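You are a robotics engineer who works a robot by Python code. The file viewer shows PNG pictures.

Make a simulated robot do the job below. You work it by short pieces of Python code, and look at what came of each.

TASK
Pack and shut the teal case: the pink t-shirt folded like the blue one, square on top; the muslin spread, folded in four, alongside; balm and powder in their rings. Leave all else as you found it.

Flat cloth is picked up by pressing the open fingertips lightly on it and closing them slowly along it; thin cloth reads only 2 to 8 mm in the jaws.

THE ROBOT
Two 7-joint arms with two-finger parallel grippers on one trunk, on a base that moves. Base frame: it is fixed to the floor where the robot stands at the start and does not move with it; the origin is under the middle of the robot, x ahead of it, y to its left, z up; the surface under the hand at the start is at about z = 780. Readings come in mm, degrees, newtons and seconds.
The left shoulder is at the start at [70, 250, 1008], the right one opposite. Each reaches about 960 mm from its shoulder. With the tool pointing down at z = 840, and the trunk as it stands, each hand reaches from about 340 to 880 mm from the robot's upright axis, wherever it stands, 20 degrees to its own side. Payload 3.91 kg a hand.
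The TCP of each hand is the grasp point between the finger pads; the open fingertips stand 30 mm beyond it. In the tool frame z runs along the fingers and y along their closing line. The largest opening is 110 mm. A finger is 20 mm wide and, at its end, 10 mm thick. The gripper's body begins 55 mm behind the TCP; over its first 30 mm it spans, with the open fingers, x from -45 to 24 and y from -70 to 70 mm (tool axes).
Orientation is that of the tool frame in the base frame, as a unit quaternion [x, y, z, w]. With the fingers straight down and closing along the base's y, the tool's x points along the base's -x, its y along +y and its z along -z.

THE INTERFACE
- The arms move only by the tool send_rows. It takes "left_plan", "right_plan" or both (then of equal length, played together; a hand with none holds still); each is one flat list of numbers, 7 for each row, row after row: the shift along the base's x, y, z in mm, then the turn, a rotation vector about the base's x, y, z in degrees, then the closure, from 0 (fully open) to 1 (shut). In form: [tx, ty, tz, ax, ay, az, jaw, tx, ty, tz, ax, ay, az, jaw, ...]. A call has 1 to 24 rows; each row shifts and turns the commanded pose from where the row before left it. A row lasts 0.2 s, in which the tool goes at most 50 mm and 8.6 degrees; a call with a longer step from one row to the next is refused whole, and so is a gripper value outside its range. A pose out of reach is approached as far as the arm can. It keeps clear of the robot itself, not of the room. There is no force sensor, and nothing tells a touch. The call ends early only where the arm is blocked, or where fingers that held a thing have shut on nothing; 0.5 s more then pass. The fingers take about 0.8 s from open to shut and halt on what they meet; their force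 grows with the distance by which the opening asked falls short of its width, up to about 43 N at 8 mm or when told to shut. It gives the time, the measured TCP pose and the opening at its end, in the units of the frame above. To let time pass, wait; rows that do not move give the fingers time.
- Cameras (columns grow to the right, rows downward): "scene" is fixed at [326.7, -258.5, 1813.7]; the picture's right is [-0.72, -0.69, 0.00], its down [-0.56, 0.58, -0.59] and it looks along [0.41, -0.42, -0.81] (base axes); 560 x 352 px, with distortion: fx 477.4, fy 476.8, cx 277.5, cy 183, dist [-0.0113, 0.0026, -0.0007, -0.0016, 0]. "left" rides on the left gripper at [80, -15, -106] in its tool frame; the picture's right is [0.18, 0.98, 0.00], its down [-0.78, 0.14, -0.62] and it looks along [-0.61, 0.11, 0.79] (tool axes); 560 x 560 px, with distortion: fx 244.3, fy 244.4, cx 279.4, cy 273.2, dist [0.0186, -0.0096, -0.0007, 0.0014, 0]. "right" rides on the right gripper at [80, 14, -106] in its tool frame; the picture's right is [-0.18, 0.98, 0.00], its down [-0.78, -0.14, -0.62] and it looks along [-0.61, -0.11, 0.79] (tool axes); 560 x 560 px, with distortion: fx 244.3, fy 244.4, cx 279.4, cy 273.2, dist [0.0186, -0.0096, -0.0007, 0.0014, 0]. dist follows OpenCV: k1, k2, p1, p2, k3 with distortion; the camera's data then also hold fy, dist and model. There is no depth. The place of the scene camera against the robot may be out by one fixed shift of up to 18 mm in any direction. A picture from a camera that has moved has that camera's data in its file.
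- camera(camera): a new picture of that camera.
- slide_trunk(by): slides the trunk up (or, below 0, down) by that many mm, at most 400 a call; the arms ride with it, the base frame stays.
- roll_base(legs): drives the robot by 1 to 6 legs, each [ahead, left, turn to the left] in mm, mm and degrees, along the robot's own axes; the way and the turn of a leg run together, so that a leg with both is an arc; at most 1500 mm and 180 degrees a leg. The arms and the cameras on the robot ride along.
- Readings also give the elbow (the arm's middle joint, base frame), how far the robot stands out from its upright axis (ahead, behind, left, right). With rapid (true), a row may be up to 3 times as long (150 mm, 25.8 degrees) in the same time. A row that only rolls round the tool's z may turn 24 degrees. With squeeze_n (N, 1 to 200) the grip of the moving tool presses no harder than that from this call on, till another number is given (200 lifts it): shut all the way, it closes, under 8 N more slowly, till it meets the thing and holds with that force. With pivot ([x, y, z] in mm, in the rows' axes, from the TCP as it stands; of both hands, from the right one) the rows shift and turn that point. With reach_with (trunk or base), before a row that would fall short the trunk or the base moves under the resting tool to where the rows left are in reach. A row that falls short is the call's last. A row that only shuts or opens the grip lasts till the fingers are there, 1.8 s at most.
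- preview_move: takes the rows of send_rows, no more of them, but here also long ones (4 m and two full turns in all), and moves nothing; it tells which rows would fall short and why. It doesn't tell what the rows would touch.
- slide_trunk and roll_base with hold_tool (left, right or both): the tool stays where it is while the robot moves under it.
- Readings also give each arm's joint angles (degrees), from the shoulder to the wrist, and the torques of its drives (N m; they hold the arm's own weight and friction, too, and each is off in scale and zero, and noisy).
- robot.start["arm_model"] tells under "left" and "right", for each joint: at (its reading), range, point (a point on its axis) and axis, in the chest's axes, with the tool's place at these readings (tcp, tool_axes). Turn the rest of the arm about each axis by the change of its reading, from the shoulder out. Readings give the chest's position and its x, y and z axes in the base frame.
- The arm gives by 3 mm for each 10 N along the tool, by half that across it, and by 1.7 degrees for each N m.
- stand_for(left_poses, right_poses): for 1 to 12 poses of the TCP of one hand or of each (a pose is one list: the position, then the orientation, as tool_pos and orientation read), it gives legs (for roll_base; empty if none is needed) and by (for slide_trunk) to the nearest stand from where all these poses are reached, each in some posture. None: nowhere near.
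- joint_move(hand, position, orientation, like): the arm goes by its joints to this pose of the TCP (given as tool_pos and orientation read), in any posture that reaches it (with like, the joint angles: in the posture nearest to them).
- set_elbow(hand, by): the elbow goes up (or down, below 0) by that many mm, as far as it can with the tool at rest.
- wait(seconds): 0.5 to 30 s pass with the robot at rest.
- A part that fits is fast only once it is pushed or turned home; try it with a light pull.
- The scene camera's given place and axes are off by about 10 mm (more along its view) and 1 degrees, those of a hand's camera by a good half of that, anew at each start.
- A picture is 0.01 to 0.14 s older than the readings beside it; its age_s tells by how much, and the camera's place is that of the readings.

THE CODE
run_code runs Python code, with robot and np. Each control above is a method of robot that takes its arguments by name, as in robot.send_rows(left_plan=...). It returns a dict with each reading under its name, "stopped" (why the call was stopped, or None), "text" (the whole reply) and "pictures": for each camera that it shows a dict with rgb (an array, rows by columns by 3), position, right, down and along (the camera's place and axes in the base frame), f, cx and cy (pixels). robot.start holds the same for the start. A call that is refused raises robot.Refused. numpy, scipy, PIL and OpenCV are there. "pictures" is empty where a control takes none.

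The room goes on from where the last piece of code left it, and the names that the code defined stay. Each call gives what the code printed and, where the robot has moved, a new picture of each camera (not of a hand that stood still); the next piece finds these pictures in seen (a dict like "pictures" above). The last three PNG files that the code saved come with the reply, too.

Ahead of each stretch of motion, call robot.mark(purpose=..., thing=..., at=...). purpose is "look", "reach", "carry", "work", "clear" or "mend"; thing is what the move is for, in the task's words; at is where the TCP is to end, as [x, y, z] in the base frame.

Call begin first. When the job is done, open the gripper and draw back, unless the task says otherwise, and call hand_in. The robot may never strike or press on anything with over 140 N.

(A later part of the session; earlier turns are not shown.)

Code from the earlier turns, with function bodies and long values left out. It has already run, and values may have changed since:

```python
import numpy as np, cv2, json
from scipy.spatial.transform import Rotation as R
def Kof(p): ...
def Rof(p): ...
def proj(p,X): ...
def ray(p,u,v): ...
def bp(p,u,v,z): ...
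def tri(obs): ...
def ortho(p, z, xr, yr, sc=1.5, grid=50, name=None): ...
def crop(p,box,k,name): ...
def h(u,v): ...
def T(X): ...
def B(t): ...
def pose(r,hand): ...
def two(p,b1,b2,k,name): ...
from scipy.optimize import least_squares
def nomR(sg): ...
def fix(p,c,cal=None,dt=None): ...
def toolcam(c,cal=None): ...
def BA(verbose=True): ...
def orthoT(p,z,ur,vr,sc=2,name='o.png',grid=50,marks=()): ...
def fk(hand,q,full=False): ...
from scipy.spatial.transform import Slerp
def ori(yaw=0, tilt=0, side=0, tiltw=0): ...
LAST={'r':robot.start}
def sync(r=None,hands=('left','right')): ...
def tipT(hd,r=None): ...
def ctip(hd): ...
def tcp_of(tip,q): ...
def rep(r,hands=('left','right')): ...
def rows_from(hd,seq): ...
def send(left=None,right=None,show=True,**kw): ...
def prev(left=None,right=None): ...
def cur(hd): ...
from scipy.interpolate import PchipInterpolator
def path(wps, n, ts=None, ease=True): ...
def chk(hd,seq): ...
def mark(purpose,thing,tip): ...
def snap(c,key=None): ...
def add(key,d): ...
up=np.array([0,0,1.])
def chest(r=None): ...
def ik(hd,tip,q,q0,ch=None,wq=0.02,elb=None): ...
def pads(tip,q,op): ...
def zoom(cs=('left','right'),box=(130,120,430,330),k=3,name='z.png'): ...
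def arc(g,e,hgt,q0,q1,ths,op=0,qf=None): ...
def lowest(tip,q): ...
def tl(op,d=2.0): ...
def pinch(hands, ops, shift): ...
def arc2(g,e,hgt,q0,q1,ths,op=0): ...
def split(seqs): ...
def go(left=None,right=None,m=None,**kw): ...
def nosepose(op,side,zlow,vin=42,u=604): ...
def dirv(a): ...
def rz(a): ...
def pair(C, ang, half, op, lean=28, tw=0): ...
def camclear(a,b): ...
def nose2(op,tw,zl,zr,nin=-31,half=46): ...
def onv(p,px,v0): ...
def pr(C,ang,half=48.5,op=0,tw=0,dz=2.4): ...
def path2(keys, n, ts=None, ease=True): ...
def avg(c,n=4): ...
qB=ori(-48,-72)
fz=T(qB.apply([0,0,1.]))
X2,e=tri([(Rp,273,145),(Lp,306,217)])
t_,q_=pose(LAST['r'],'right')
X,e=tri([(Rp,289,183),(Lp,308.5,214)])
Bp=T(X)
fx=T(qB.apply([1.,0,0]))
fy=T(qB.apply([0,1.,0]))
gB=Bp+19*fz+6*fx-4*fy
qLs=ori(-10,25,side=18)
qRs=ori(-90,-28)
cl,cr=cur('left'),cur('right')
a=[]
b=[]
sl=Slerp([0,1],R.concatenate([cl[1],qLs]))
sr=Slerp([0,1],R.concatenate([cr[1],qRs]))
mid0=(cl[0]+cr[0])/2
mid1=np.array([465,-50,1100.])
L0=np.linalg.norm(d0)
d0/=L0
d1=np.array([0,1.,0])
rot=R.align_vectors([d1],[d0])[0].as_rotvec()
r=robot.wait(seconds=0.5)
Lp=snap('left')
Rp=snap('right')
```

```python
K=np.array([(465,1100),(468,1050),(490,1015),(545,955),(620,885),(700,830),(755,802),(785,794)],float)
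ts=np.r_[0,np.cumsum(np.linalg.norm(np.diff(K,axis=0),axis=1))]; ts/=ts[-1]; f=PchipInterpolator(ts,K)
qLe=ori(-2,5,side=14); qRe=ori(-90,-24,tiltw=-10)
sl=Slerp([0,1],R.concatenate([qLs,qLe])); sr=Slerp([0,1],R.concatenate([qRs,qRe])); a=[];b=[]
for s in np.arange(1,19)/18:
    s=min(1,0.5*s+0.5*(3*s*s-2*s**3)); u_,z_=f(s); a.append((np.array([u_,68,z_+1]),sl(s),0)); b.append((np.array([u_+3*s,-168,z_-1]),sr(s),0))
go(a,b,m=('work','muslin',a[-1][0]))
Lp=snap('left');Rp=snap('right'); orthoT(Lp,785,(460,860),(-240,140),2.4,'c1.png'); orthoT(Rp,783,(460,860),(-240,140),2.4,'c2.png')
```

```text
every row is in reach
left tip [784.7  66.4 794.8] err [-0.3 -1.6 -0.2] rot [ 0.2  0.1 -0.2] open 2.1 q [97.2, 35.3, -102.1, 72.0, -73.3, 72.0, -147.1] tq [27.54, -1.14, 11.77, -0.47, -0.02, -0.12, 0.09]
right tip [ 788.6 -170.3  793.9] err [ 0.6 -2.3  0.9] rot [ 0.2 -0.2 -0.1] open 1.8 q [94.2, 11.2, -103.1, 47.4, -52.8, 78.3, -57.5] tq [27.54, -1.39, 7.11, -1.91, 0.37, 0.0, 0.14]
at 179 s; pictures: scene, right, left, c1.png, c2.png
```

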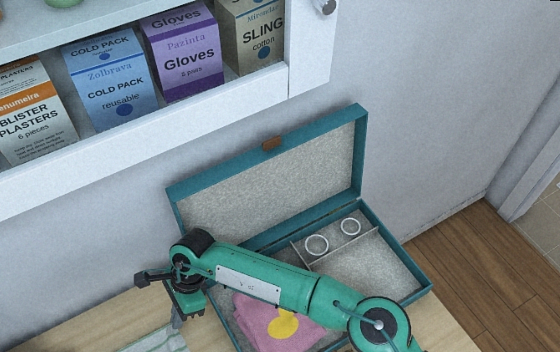

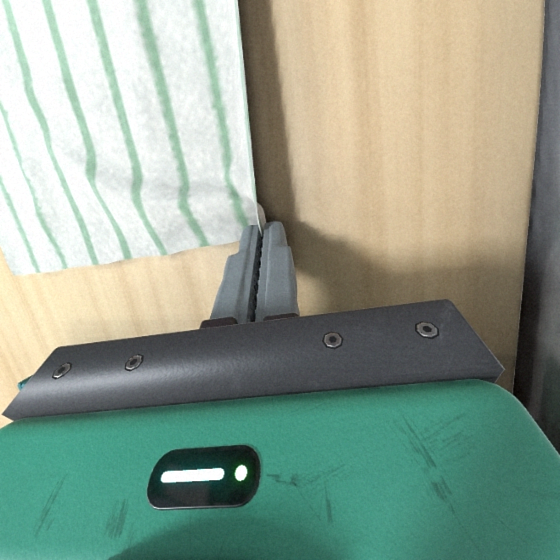

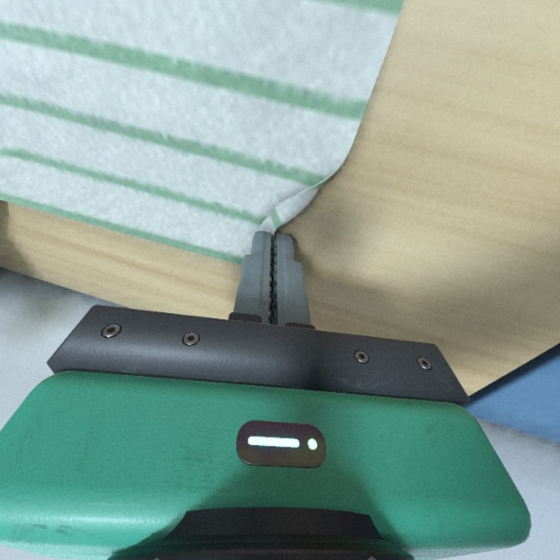

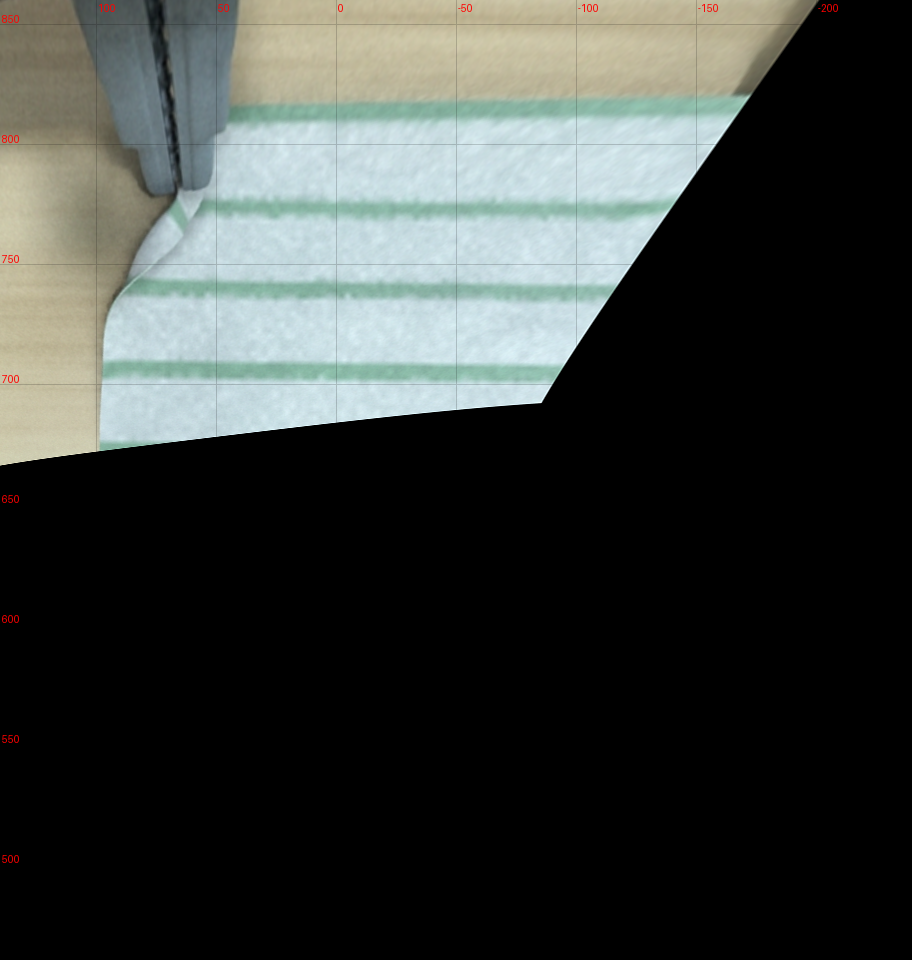

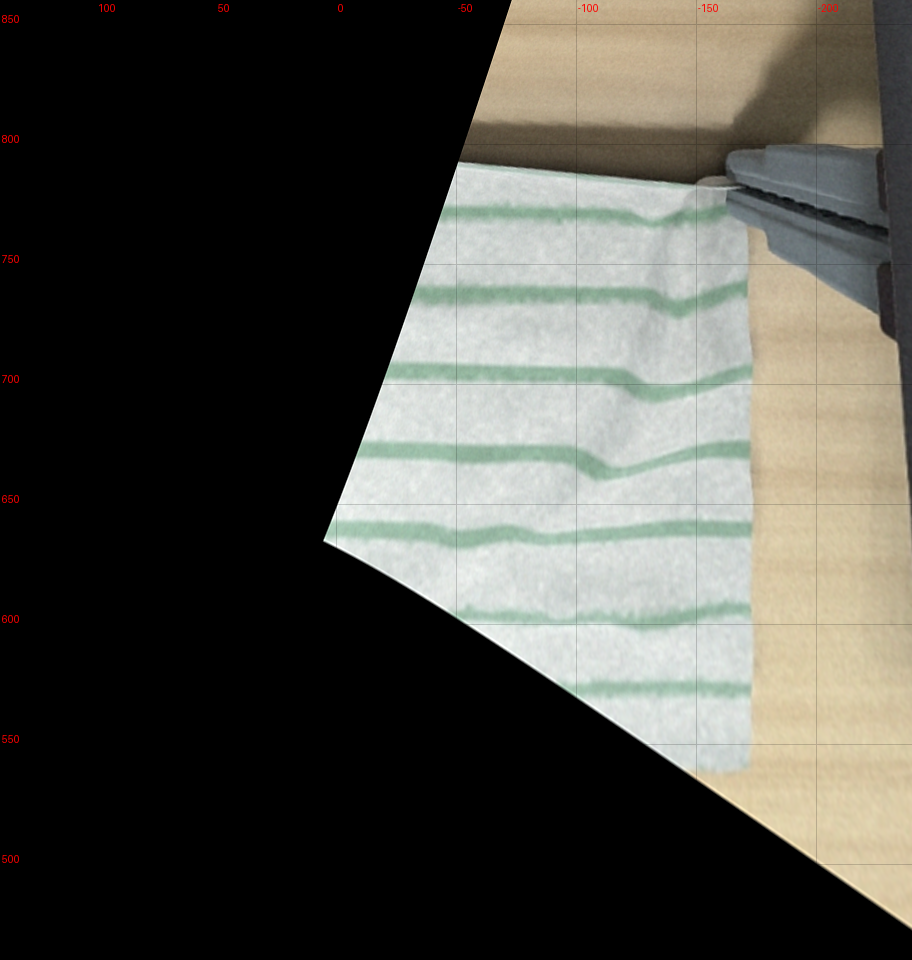

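```python
cl=cur('left')
b=[((790,-167,791),ori(-90,-19,tiltw=-8),14),((796,-165,789),ori(-90,-13,tiltw=-5),14),((803,-163,787.5),ori(-90,-8,tiltw=-2),14),((810,-161,786.5),ori(-90,-4),14),((812,-160,784),ori(-90,-2),14),((812,-160,781),ori(-90,-2),14)]
a=[cl]*5+[((785,69,792),ori(-2,4,side=11),0)]
a+=[((786,72,790),ori(-2,3,side=8),14),((788,80,788.5),ori(-2,2,side=4),14),((791,90,787.5),ori(-2,0,side=1),14),((794,101,787),ori(-2,0),14),((797,112,787),ori(-2,0),14),((798,120,792),ori(-2,0),14)]
b+=[b[-1]]*6
go(a,b,m=('work','muslin',(797,112,787)))
a=path([cur('left'),((796,122,830),ori(4,0),16),((680,105,900),ori(50,-6),24),((565,85,880),ori(90,-12),24)],14,ts=[0,1,3,5])
b=path([cur('right'),((810,-160,825),ori(-90,-2),16),((680,-160,895),ori(-90,-8),24),((565,-160,880),ori(-90,-12),24)],14,ts=[0,1,3,5])
go(a,b,m=('reach','muslin',(565,85,880)))
Lp=snap('left');Rp=snap('right'); orthoT(Lp,785,(460,860),(-240,140),2.4,'c1.png'); orthoT(Rp,783,(460,860),(-240,140),2.4,'c2.png')
```

```text
every row is in reach
left tip [797.8 118.8 791.3] err [-0.2 -1.2 -0.7] rot [-0.1  0.1  0.1] open 14.0 q [99.1, 30.4, -106.8, 62.8, -77.4, 82.7, -150.8] tq [29.61, -1.42, 10.45, -0.27, -0.15, 0.06, 0.13]
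right tip [ 812.9 -161.4  781.3] err [ 0.9 -1.4  0.3] rot [ 0.5 -0.1 -0. ] open 13.8 q [98.2, 0.8, -113.1, 42.7, -65.5, 79.2, -52.6] tq [28.48, 0.35, 5.82, -3.11, -0.12, -0.08, 0.1]
every row is in reach
left tip [564.6  83.1 879.9] err [-0.4 -1.9 -0.1] rot [ 0.1  0.2 -0. ] open 23.9 q [118.5, 54.8, -111.5, 113.7, -67.5, 76.0, -35.1] tq [17.94, -4.44, 11.83, -1.43, 0.1, -0.08, 0.06]
right tip [ 566.1 -162.   880.2] err [ 1.1 -2.   0.2] rot [ 0.2  0.1 -0.2] open 22.6 q [117.5, 25.7, -109.6, 106.1, -64.1, 65.6, -18.1] tq [21.45, -1.52, 9.86, -3.32, 0.08, -0.17, 0.02]
at 187 s; pictures: scene, right, left, c1.png, c2.png
```

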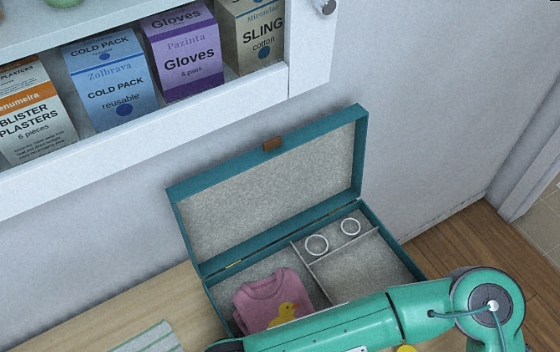

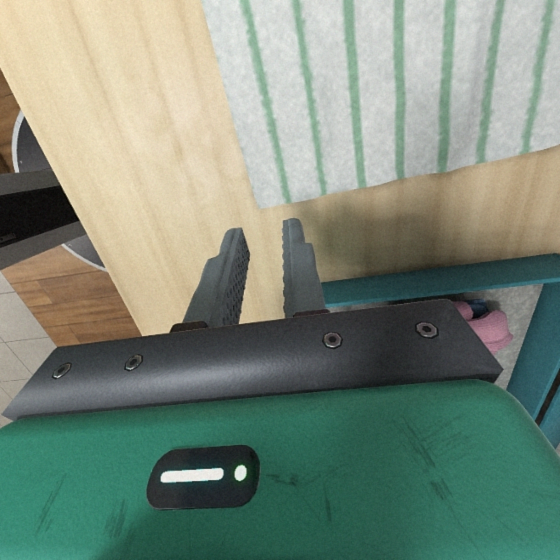

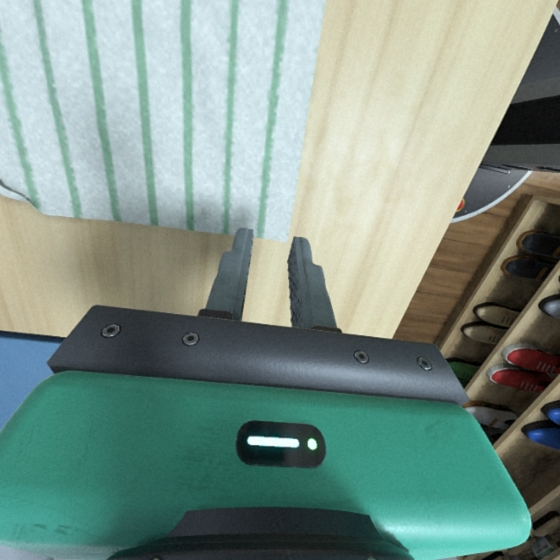

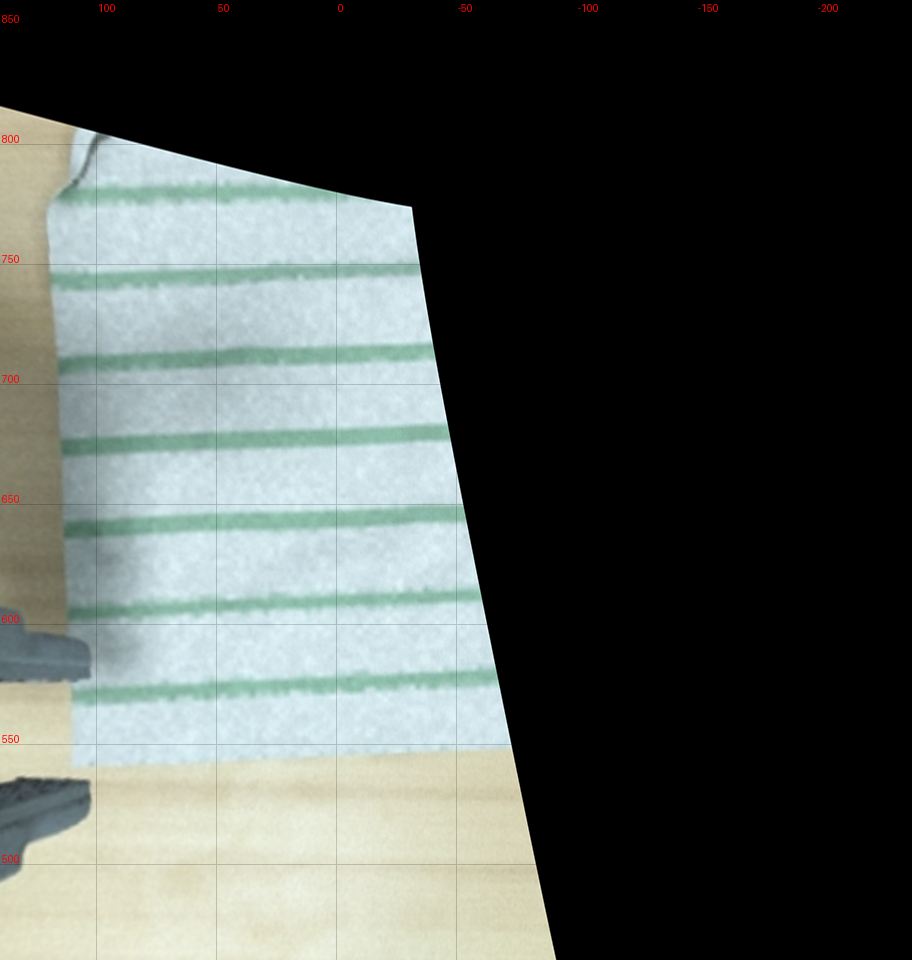

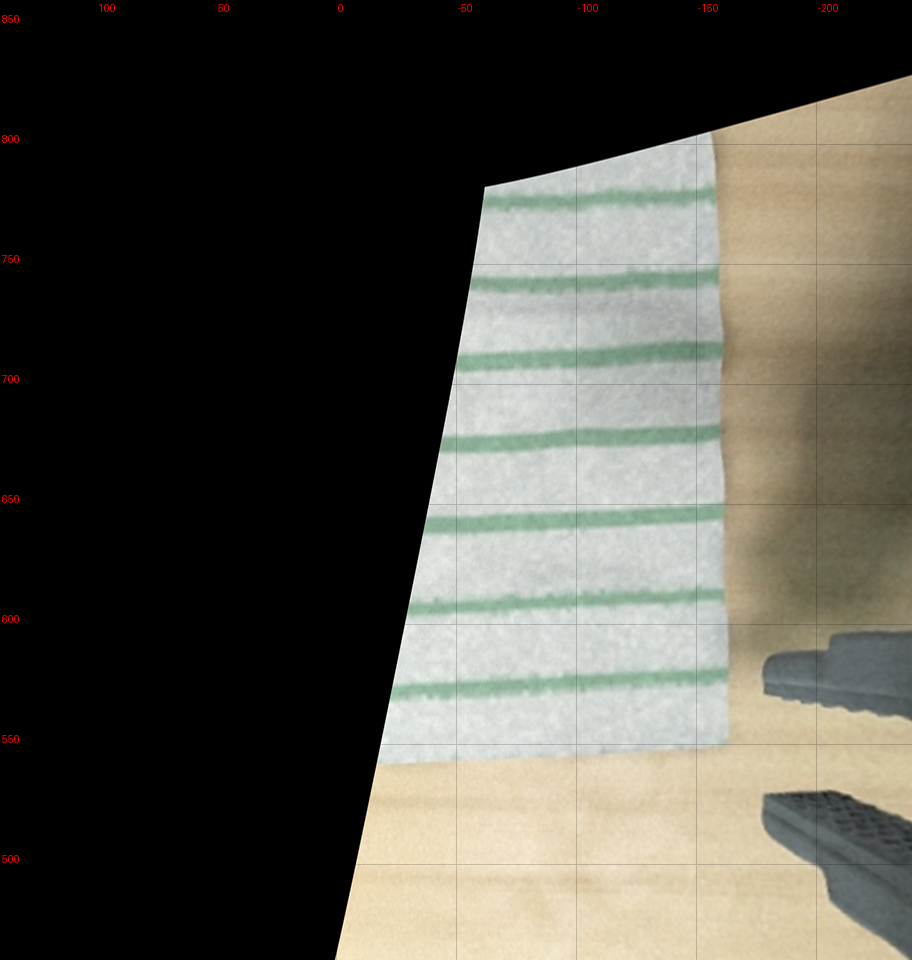

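```python
AM1=2.5; e1=dirv(AM1); e2=dirv(AM1+90)
q1L=ori(90+AM1,-8); q1R=ori(-90+AM1,-8)
gL=np.array([540,110,0])+19.5*e1-15*e2+[0.5,1.5,782.3]; gR=np.array([549,-163,0])+19.5*e1+15*e2+[-1,1.5,779.8]
a=path([cur('left'),(gL+16*up,q1L,24)],5)+[(gL+z*up,q1L,24) for z in(8,3,0,0)]
b=path([cur('right'),(gR+16*up,q1R,24)],5)+[(gR+z*up,q1R,24) for z in(8,3,0,0)]
go(a,b,m=('reach','muslin',gL))
zoom(box=(170,150,370,320),name='c1.png')
mark('work','muslin',gL+10*e1); pinch(('left','right'),[20,16,12,0,0],{'left':0.5*e1,'right':0.5*e1})
zoom(box=(170,150,370,320))
```

```text
every row is in reach
left tip [560.2  95.7 786.1] err [-0.4 -1.7  3.8] rot [-0.1 -0.2  0.1] open 23.9 q [112.0, 54.5, -117.6, 116.4, -78.9, 68.9, -29.9] tq [14.38, -3.58, 6.28, 0.47, -0.24, 0.38, 0.09]
right tip [ 567.2 -147.9  783.4] err [ 0.4 -2.2  3.6] rot [ 0.4 -0.1 -0.2] open 22.6 q [110.6, 19.8, -115.5, 104.7, -72.4, 60.1, -16.4] tq [18.86, -0.84, 5.94, -1.68, -0.12, 0.08, 0.05]
left press 3.8
right press 3.6
left tip [569.5  95.9 786.3] err [-1.2 -1.9  2.5] rot [-0.1  0.4  0. ] open 0.8 q [111.4, 53.7, -117.2, 114.4, -77.9, 69.3, -31.3] tq [15.25, -2.85, 8.46, -0.5, -0.7, -0.05, 0.04]
right tip [ 576.8 -147.1  783.5] err [ 0.  -1.8  2.4] rot [ 0.4 -0.1 -0.1] open 1.3 q [110.1, 19.5, -115.3, 103.0, -72.0, 60.7, -17.7] tq [20.53, -0.74, 6.99, -2.04, -0.34, -0.08, 0.11]
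at 190 s; pictures: scene, right, left, c1.png, z.png
```

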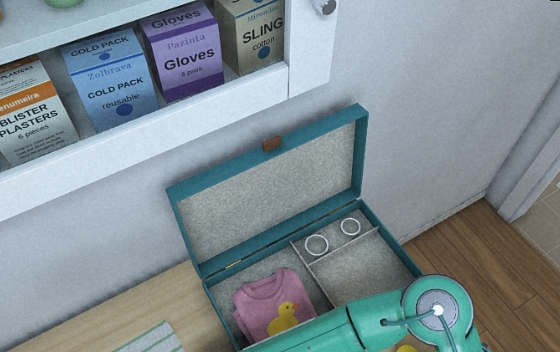

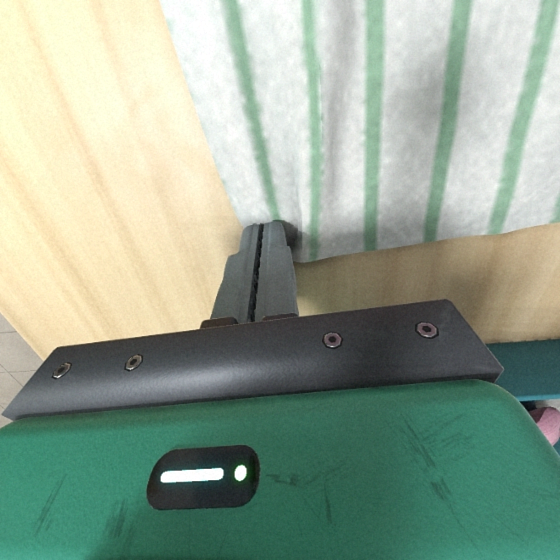

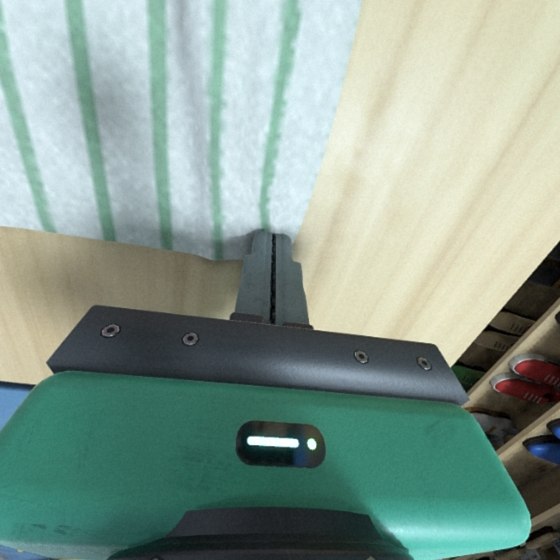

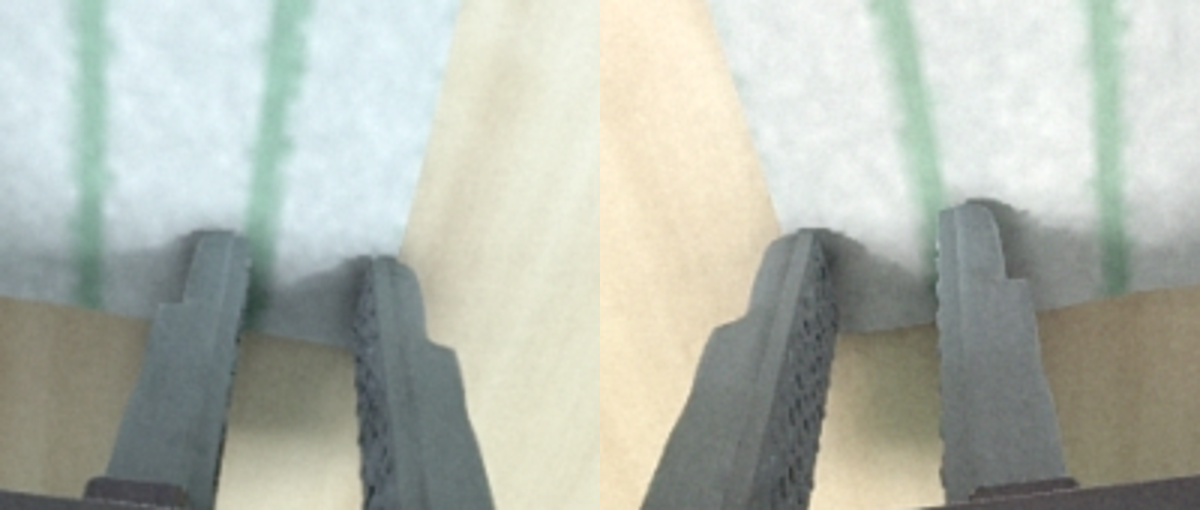

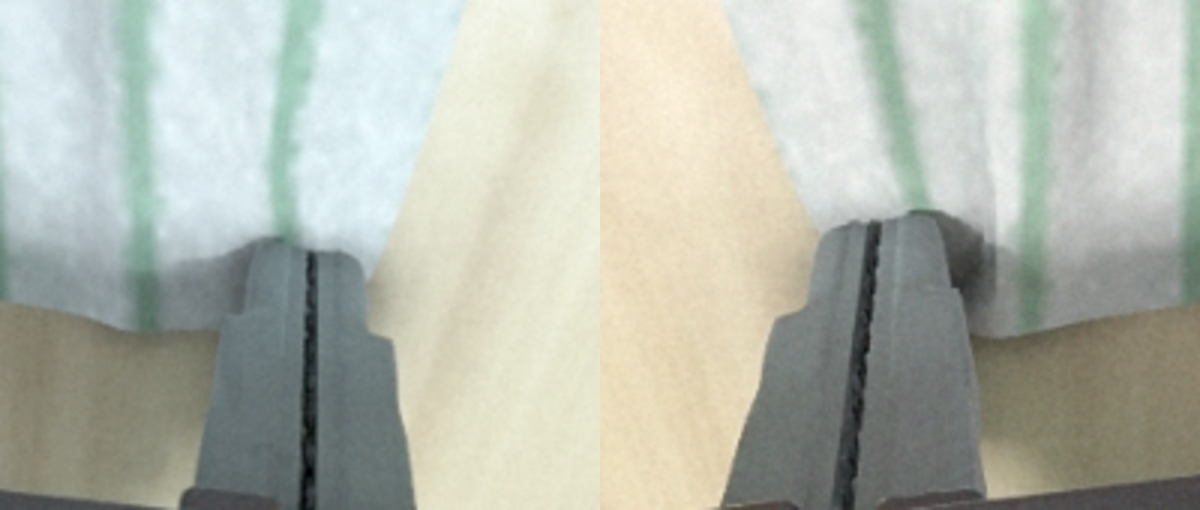

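```python
cl,cr=cur('left'),cur('right'); a=[];b=[]
for o in(12,18,24,30):
    s=o/30
    a.append((cl[0]-e1*min(o-2,22)*0.5+e1*max(0,o-24)*0.5-up*1.4*s,ori(90+AM1,-8*(1-s)),o)); b.append((cr[0]-e1*min(o-2,22)*0.5+e1*max(0,o-24)*0.5-up*1.4*s,ori(-90+AM1,-8*(1-s)),o))
go(a,b,m=('mend','muslin',a[-1][0]))
def stripefit(p,ur,vr,z0=784):
    # green stripe centres in the picture, then the plane tilt that makes them parallel and evenly spaced
    sc=2; img=orthoT(p,z0,ur,vr,sc,None).astype(float); g=img[...,1]-0.5*(img[...,0]+img[...,2]); g=cv2.GaussianBlur(g,(0,0),2)
    from scipy.signal import find_peaks
    pts=[]
    for c in range(6,g.shape[1]-6,12):
        col=g[:,c]; pk,_=find_peaks(col,prominence=12,distance=45)
        for k in pk:
            if k<14 or k>len(col)-15 or img[k-14:k+15,c].sum(1).min()<150: continue
            w=np.maximum(col[k-12:k+13]-(col[k]-10),0); kk=k-12+(w*np.arange(25)).sum()/w.sum()
            pts.append((ur[1]-(kk+.5)/sc,vr[1]-(c+.5)/sc,z0))
    P=np.array(pts); o=T(p['position']); D=P-o
    ph=np.angle(np.mean(np.exp(2j*np.pi*(P[:,0]+0.044*P[:,1])/34.2)))/(2*np.pi)*34.2; idx=np.round((P[:,0]+0.044*P[:,1]-ph)/34.2)
    def res(x):
        n=np.array([-x[0],-x[1],1]); t=((np.array([o[0],o[1],z0])-o)@n)/(D@n); X=o+D*t[:,None]
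        return X[:,0]+x[2]*X[:,1]-x[3]-x[4]*idx
    f=least_squares(res,[0,0,0.044,ph,34.2],loss='soft_l1',f_scale=0.4)
    print(len(P),'slope u,v deg',np.degrees(f.x[:2]).round(2).tolist(),'spacing',round(f.x[4],2),'rms',round(float(np.std(f.fun)),2)); return f.x
Lp=avg('left',2);Rp=avg('right',2)
stripefit(Lp,(552,760),(-20,70)); stripefit(Rp,(560,760),(-120,-30))
orthoT(Lp,785,(500,760),(-60,140),3,'c1.png',20); orthoT(Rp,783,(500,760),(-200,0),3,'c2.png',20)
```

```text
every row is in reach
left tip [562.   95.2 784.9] err [-0.6 -2.3  2.5] rot [-0.3 -0.2  0. ] open 29.6 q [112.9, 49.7, -118.8, 115.9, -81.5, 73.8, -25.5] tq [15.62, -3.7, 8.79, -0.31, -0.21, -0.28, 0.07]
right tip [ 568.9 -147.2  781.8] err [ 0.1 -1.6  2.1] rot [ 0.2  0.1 -0.1] open 29.9 q [112.0, 14.6, -116.9, 101.8, -71.8, 66.1, -14.8] tq [20.1, -0.11, 7.16, -2.49, -0.3, -0.25, 0.07]
46 slope u,v deg [4.77, -0.75] spacing 29.46 rms 1.34
36 slope u,v deg [5.15, -2.04] spacing 28.83 rms 1.24
at 191 s; pictures: scene, right, left, c1.png, c2.png
```

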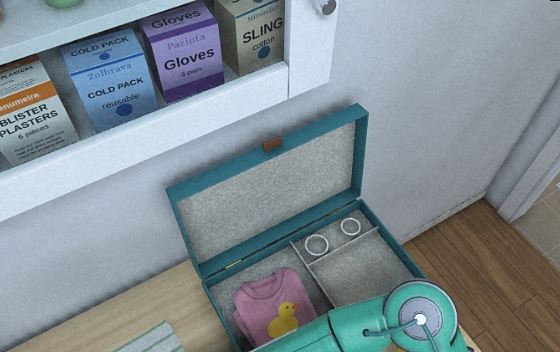

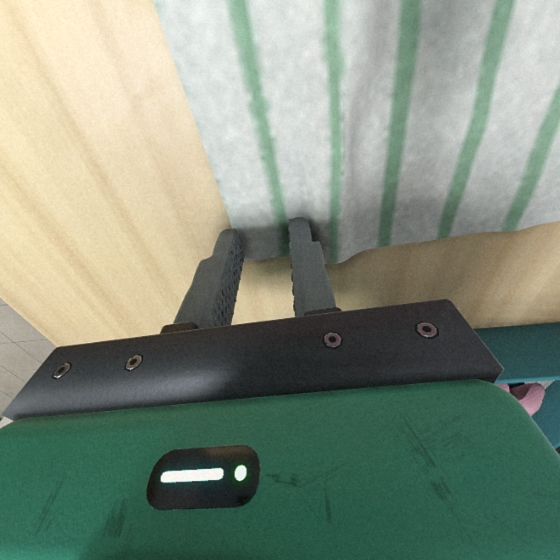

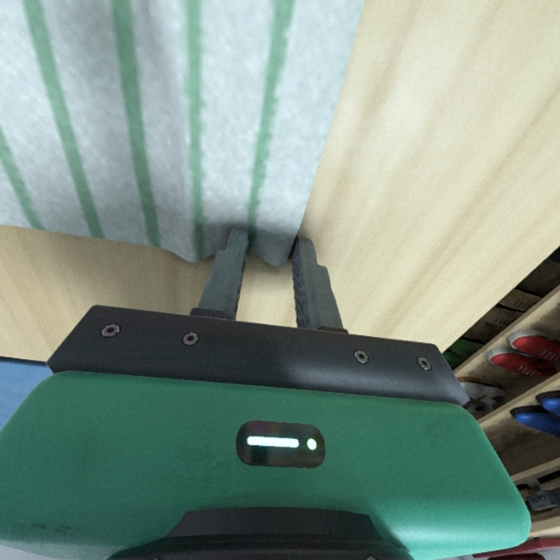

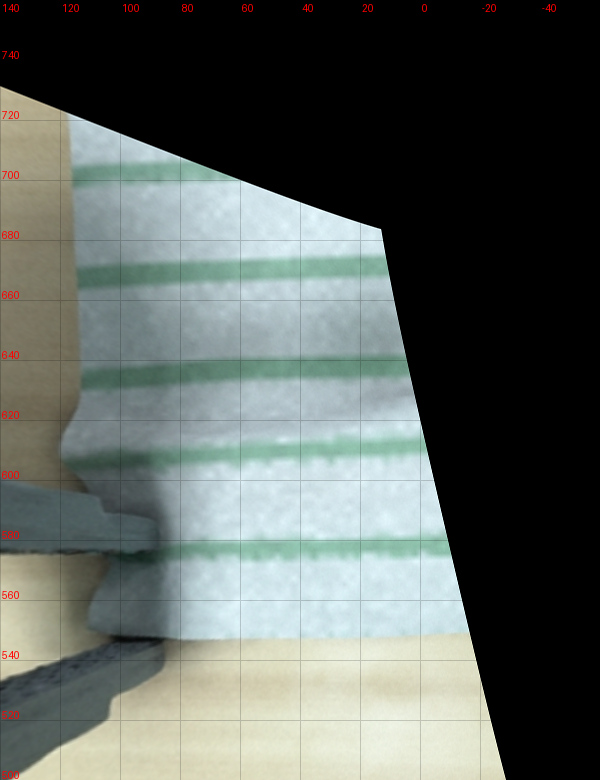

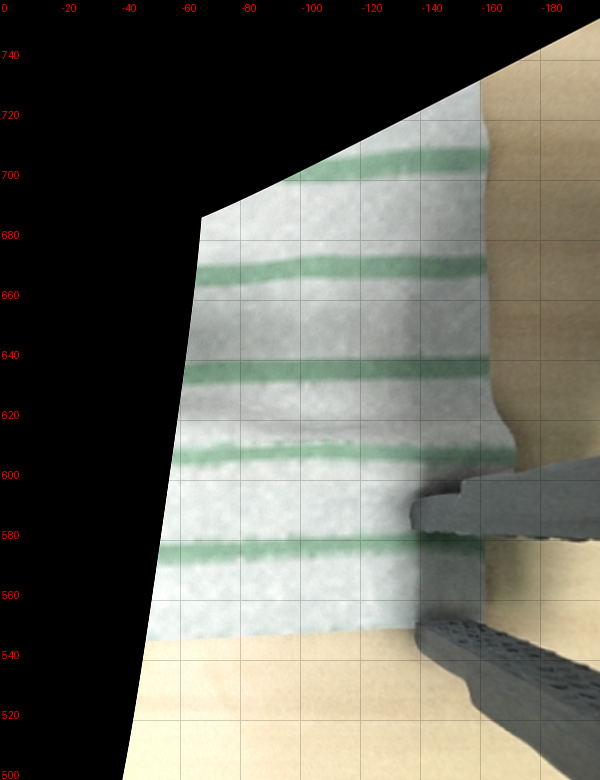

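```python
cl,cr=cur('left'),cur('right')
go([(cl[0]-0.6*up,cl[1],o) for o in(26,22,18)],[(cr[0]-0.9*up,cr[1],o) for o in(26,22,18)],m=('work','muslin',cl[0]))
zoom(box=(190,170,350,310),k=4)
```

```text
every row is in reach
left tip [563.   95.6 784.8] err [ 0.3 -1.8  3. ] rot [-0.2 -0.1  0. ] open 17.9 q [112.8, 49.7, -118.7, 115.7, -81.4, 73.8, -25.7] tq [15.69, -2.76, 8.09, 0.1, 0.21, 0.03, 0.08]
right tip [ 569.9 -147.1  782. ] err [ 1.1 -1.6  3.2] rot [ 0.3 -0.2 -0.1] open 17.4 q [112.0, 14.6, -116.8, 101.8, -72.0, 66.0, -14.8] tq [19.68, 0.13, 6.14, -1.54, -0.23, -0.23, 0.12]
at 192 s; pictures: scene, right, left, z.png
```

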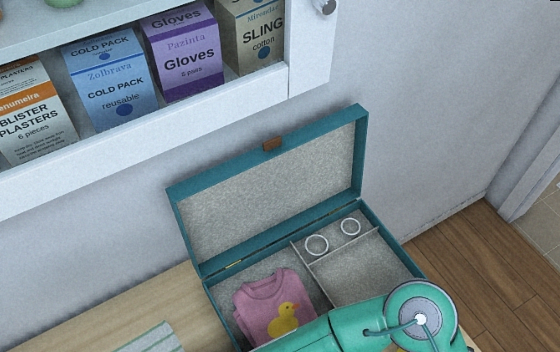

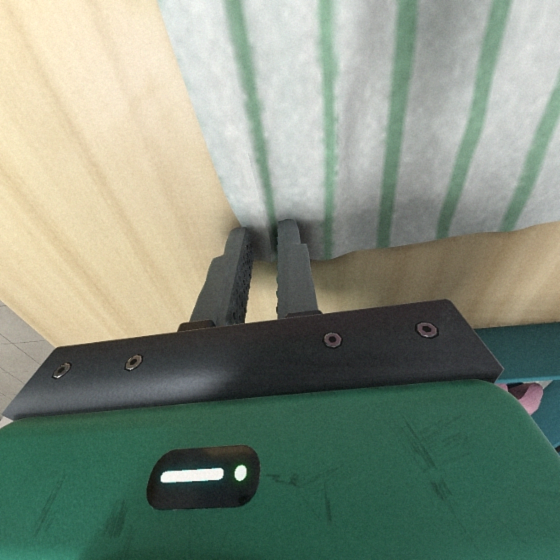

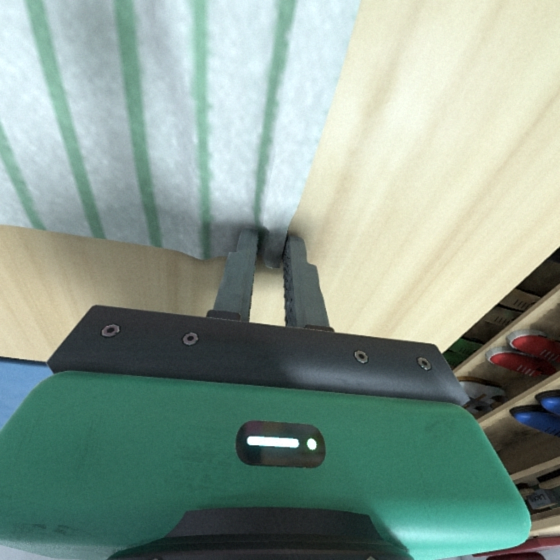

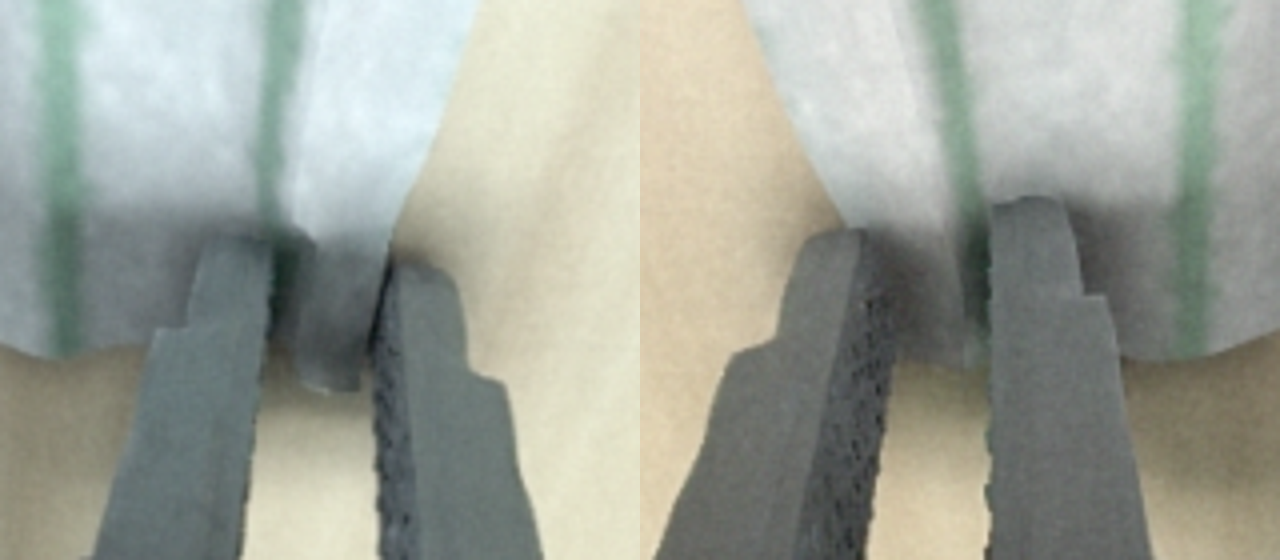

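```python
cl,cr=cur('left'),cur('right')
go([(cl[0],cl[1],o) for o in(14,10,0,0)],[(cr[0],cr[1],o) for o in(14,10,0,0)],m=('work','muslin',cl[0]))
zoom(box=(190,170,350,310),k=4)
```

```text
every row is in reach
left tip [562.8  95.7 784.8] err [ 0.2 -1.8  3. ] rot [-0.1 -0.4  0. ] open 1.8 q [113.8, 49.4, -119.8, 115.9, -81.3, 73.2, -25.5] tq [15.85, -3.11, 7.72, 0.13, -0.06, 0.21, 0.1]
right tip [ 569.7 -147.3  782. ] err [ 0.9 -1.7  3.2] rot [ 0.1 -0.1 -0.1] open 2.1 q [112.1, 14.6, -116.8, 101.8, -71.9, 66.2, -14.8] tq [19.56, -0.24, 6.08, -1.83, -0.26, -0.21, 0.1]
at 198 s; pictures: scene, right, left, z.png
```

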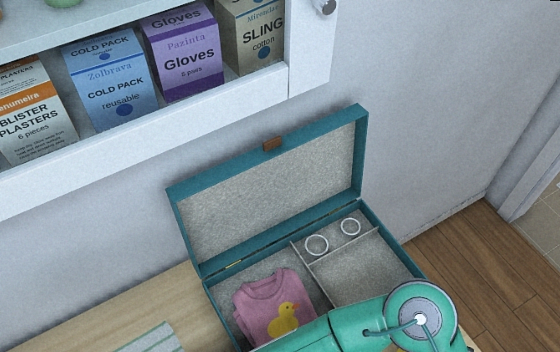

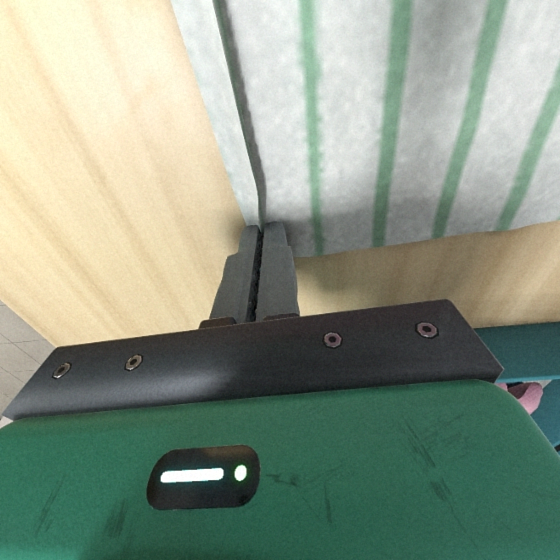

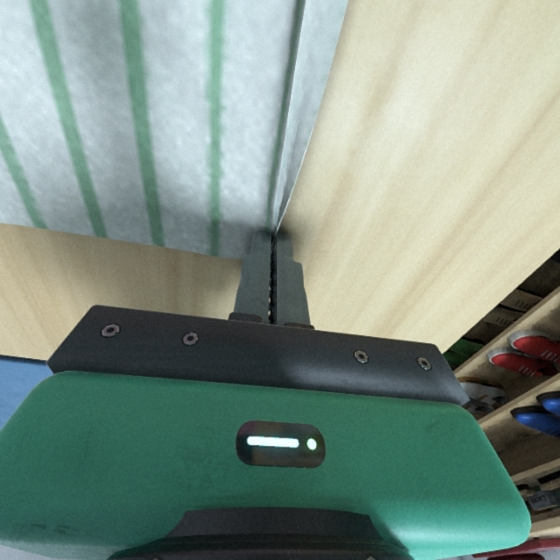

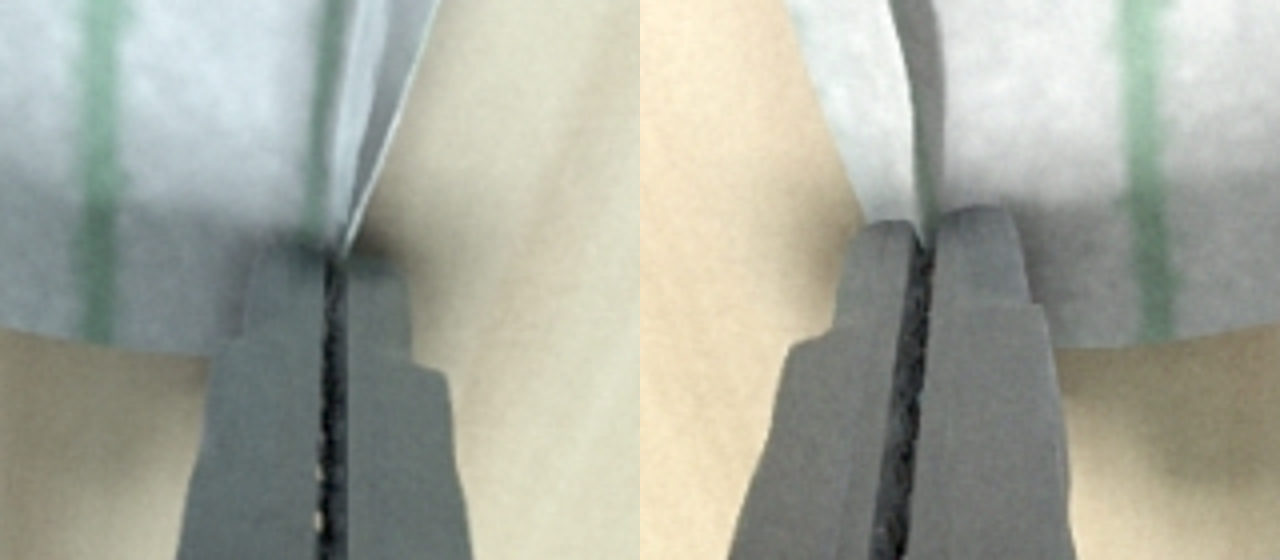

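```python
gL=np.array([468,96.5,792.]); gR=np.array([468,-146.5,789.5]); qL0=ori(90,-4); qR0=ori(-90,-4)
cl,cr=cur('left'),cur('right')
a=path([cl,(cl[0]+[-8,0,9],cl[1],0),(gL,qL0,0)],7,ts=[0,1,5]); b=path([cr,(cr[0]+[-8,0,9],cr[1],0),(gR,qR0,0)],7,ts=[0,1,5])
eL=np.array([683,96.5,796.]); eR=np.array([683,-146.5,793.5]); qL1=ori(90,-4,tiltw=-22); qR1=ori(-90,-4,tiltw=-22)
ths=[7,18,30,43,56,69,82,95,108,121,133,144,152]
a+=arc2(gL,eL,82,qL0,qL1,ths); b+=arc2(gR,eR,82,qR0,qR1,ths)
go(a,b,m=('work','muslin',eL))
Lp=snap('left');Rp=snap('right'); orthoT(Lp,785,(520,780),(-60,160),3,'c1.png',20); orthoT(Rp,782,(520,780),(-210,10),3,'c2.png',20)
```

```text
every row is in reach
left tip [659.1  94.7 833.3] err [-0.9 -1.8 -0.8] rot [ 0.1 -0.1  0.1] open 1.8 q [108.2, 36.5, -114.3, 80.6, -57.9, 92.1, -50.2] tq [26.03, -1.72, 10.75, -0.66, 0.03, 0.26, 0.09]
right tip [ 661.  -148.3  831. ] err [ 1.1 -1.8 -0.6] rot [ 0.2 -0.2  0.1] open 2.1 q [104.5, 10.1, -110.1, 68.2, -51.9, 88.1, -38.4] tq [27.42, 0.59, 8.78, -2.52, 0.3, 0.11, 0.07]
at 203 s; pictures: scene, right, left, c1.png, c2.png
```

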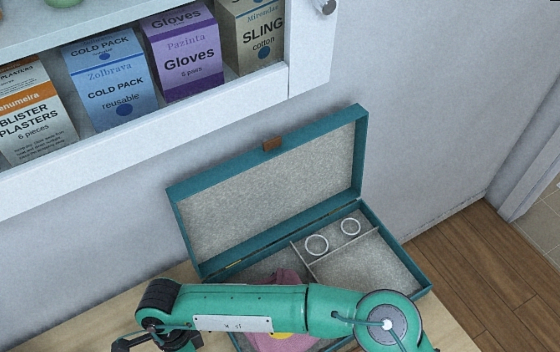

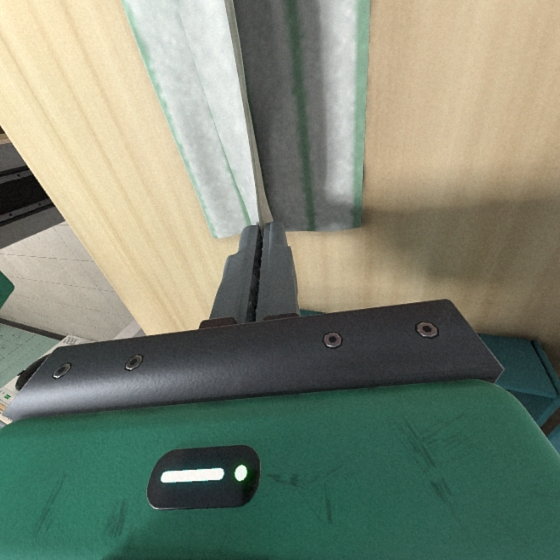

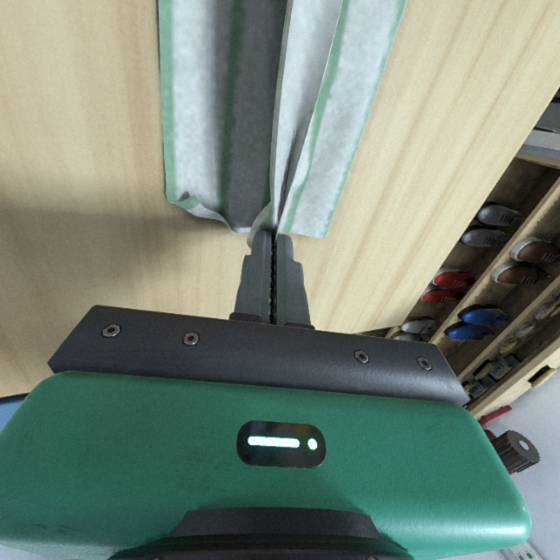

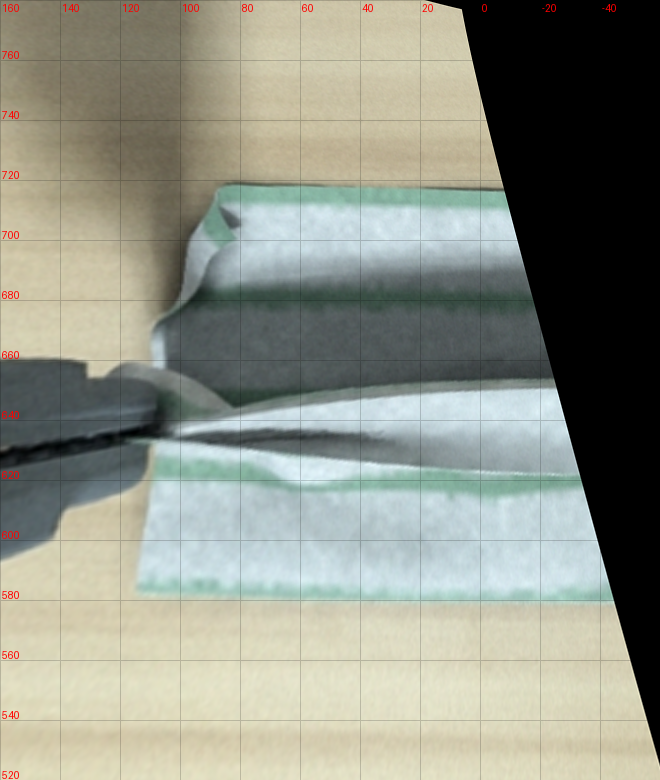

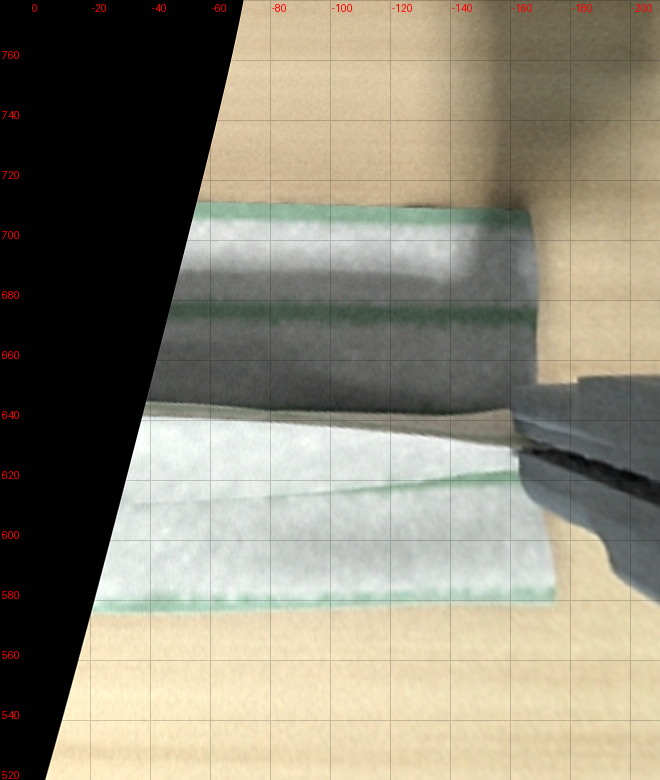

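```python
eL=np.array([686,97.5,794.]); eR=np.array([680,-147,791.5])
a=path([cur('left'),(eL+[-9,0,18],qL1,0),(eL,qL1,0)],4); b=path([cur('right'),(eR+[-8,0,18],qR1,0),(eR,qR1,0)],4)
for du,dz,t_ in[(4,-1.5,-17),(9,-3.5,-11),(16,-5,-6),(25,-5.7,-3),(34,-6,-2),(43,-5,-2)]:
    a.append((eL+[du,0,dz],ori(90,-3,tiltw=t_),14)); b.append((eR+[du,0,dz],ori(-90,-3,tiltw=t_),14))
go(a,b,m=('work','muslin',eL),show=False)
a=path([cur('left'),((733,98,825),ori(86,-3),16),((700,105,900),ori(50,-6),24),((690,100,915),ori(10,-10),30)],13,ts=[0,1,3,5])
b=path([cur('right'),((727,-147,825),ori(-94,-3),16),((650,-140,900),ori(-130,-6),24),((600,-110,915),ori(-170,-10),30)],13,ts=[0,1,3,5])
go(a,b,m=('reach','muslin',(690,100,915)))
Lp=snap('left');Rp=snap('right'); orthoT(Lp,786,(520,780),(-220,160),2.6,'c1.png',20); orthoT(Rp,783,(520,780),(-220,160),2.6,'c2.png',20)
```

```text
every row is in reach
every row is in reach
left tip [689.8  98.  914. ] err [-0.2 -2.  -1. ] rot [-0.1  0.1 -0.1] open 28.6 q [110.7, 36.9, -104.7, 78.8, -65.8, 97.4, -128.8] tq [25.91, -2.2, 11.67, -0.91, -0.08, 0.27, 0.07]
right tip [ 601.4 -112.   914.2] err [ 1.4 -2.  -0.8] rot [ 0.   0.  -0.2] open 29.1 q [132.0, 8.0, -121.8, 97.2, -57.6, 61.7, 61.8] tq [20.53, 3.3, 7.58, -5.88, -0.19, -0.1, 0.06]
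at 210 s; pictures: scene, right, left, c1.png, c2.png
```

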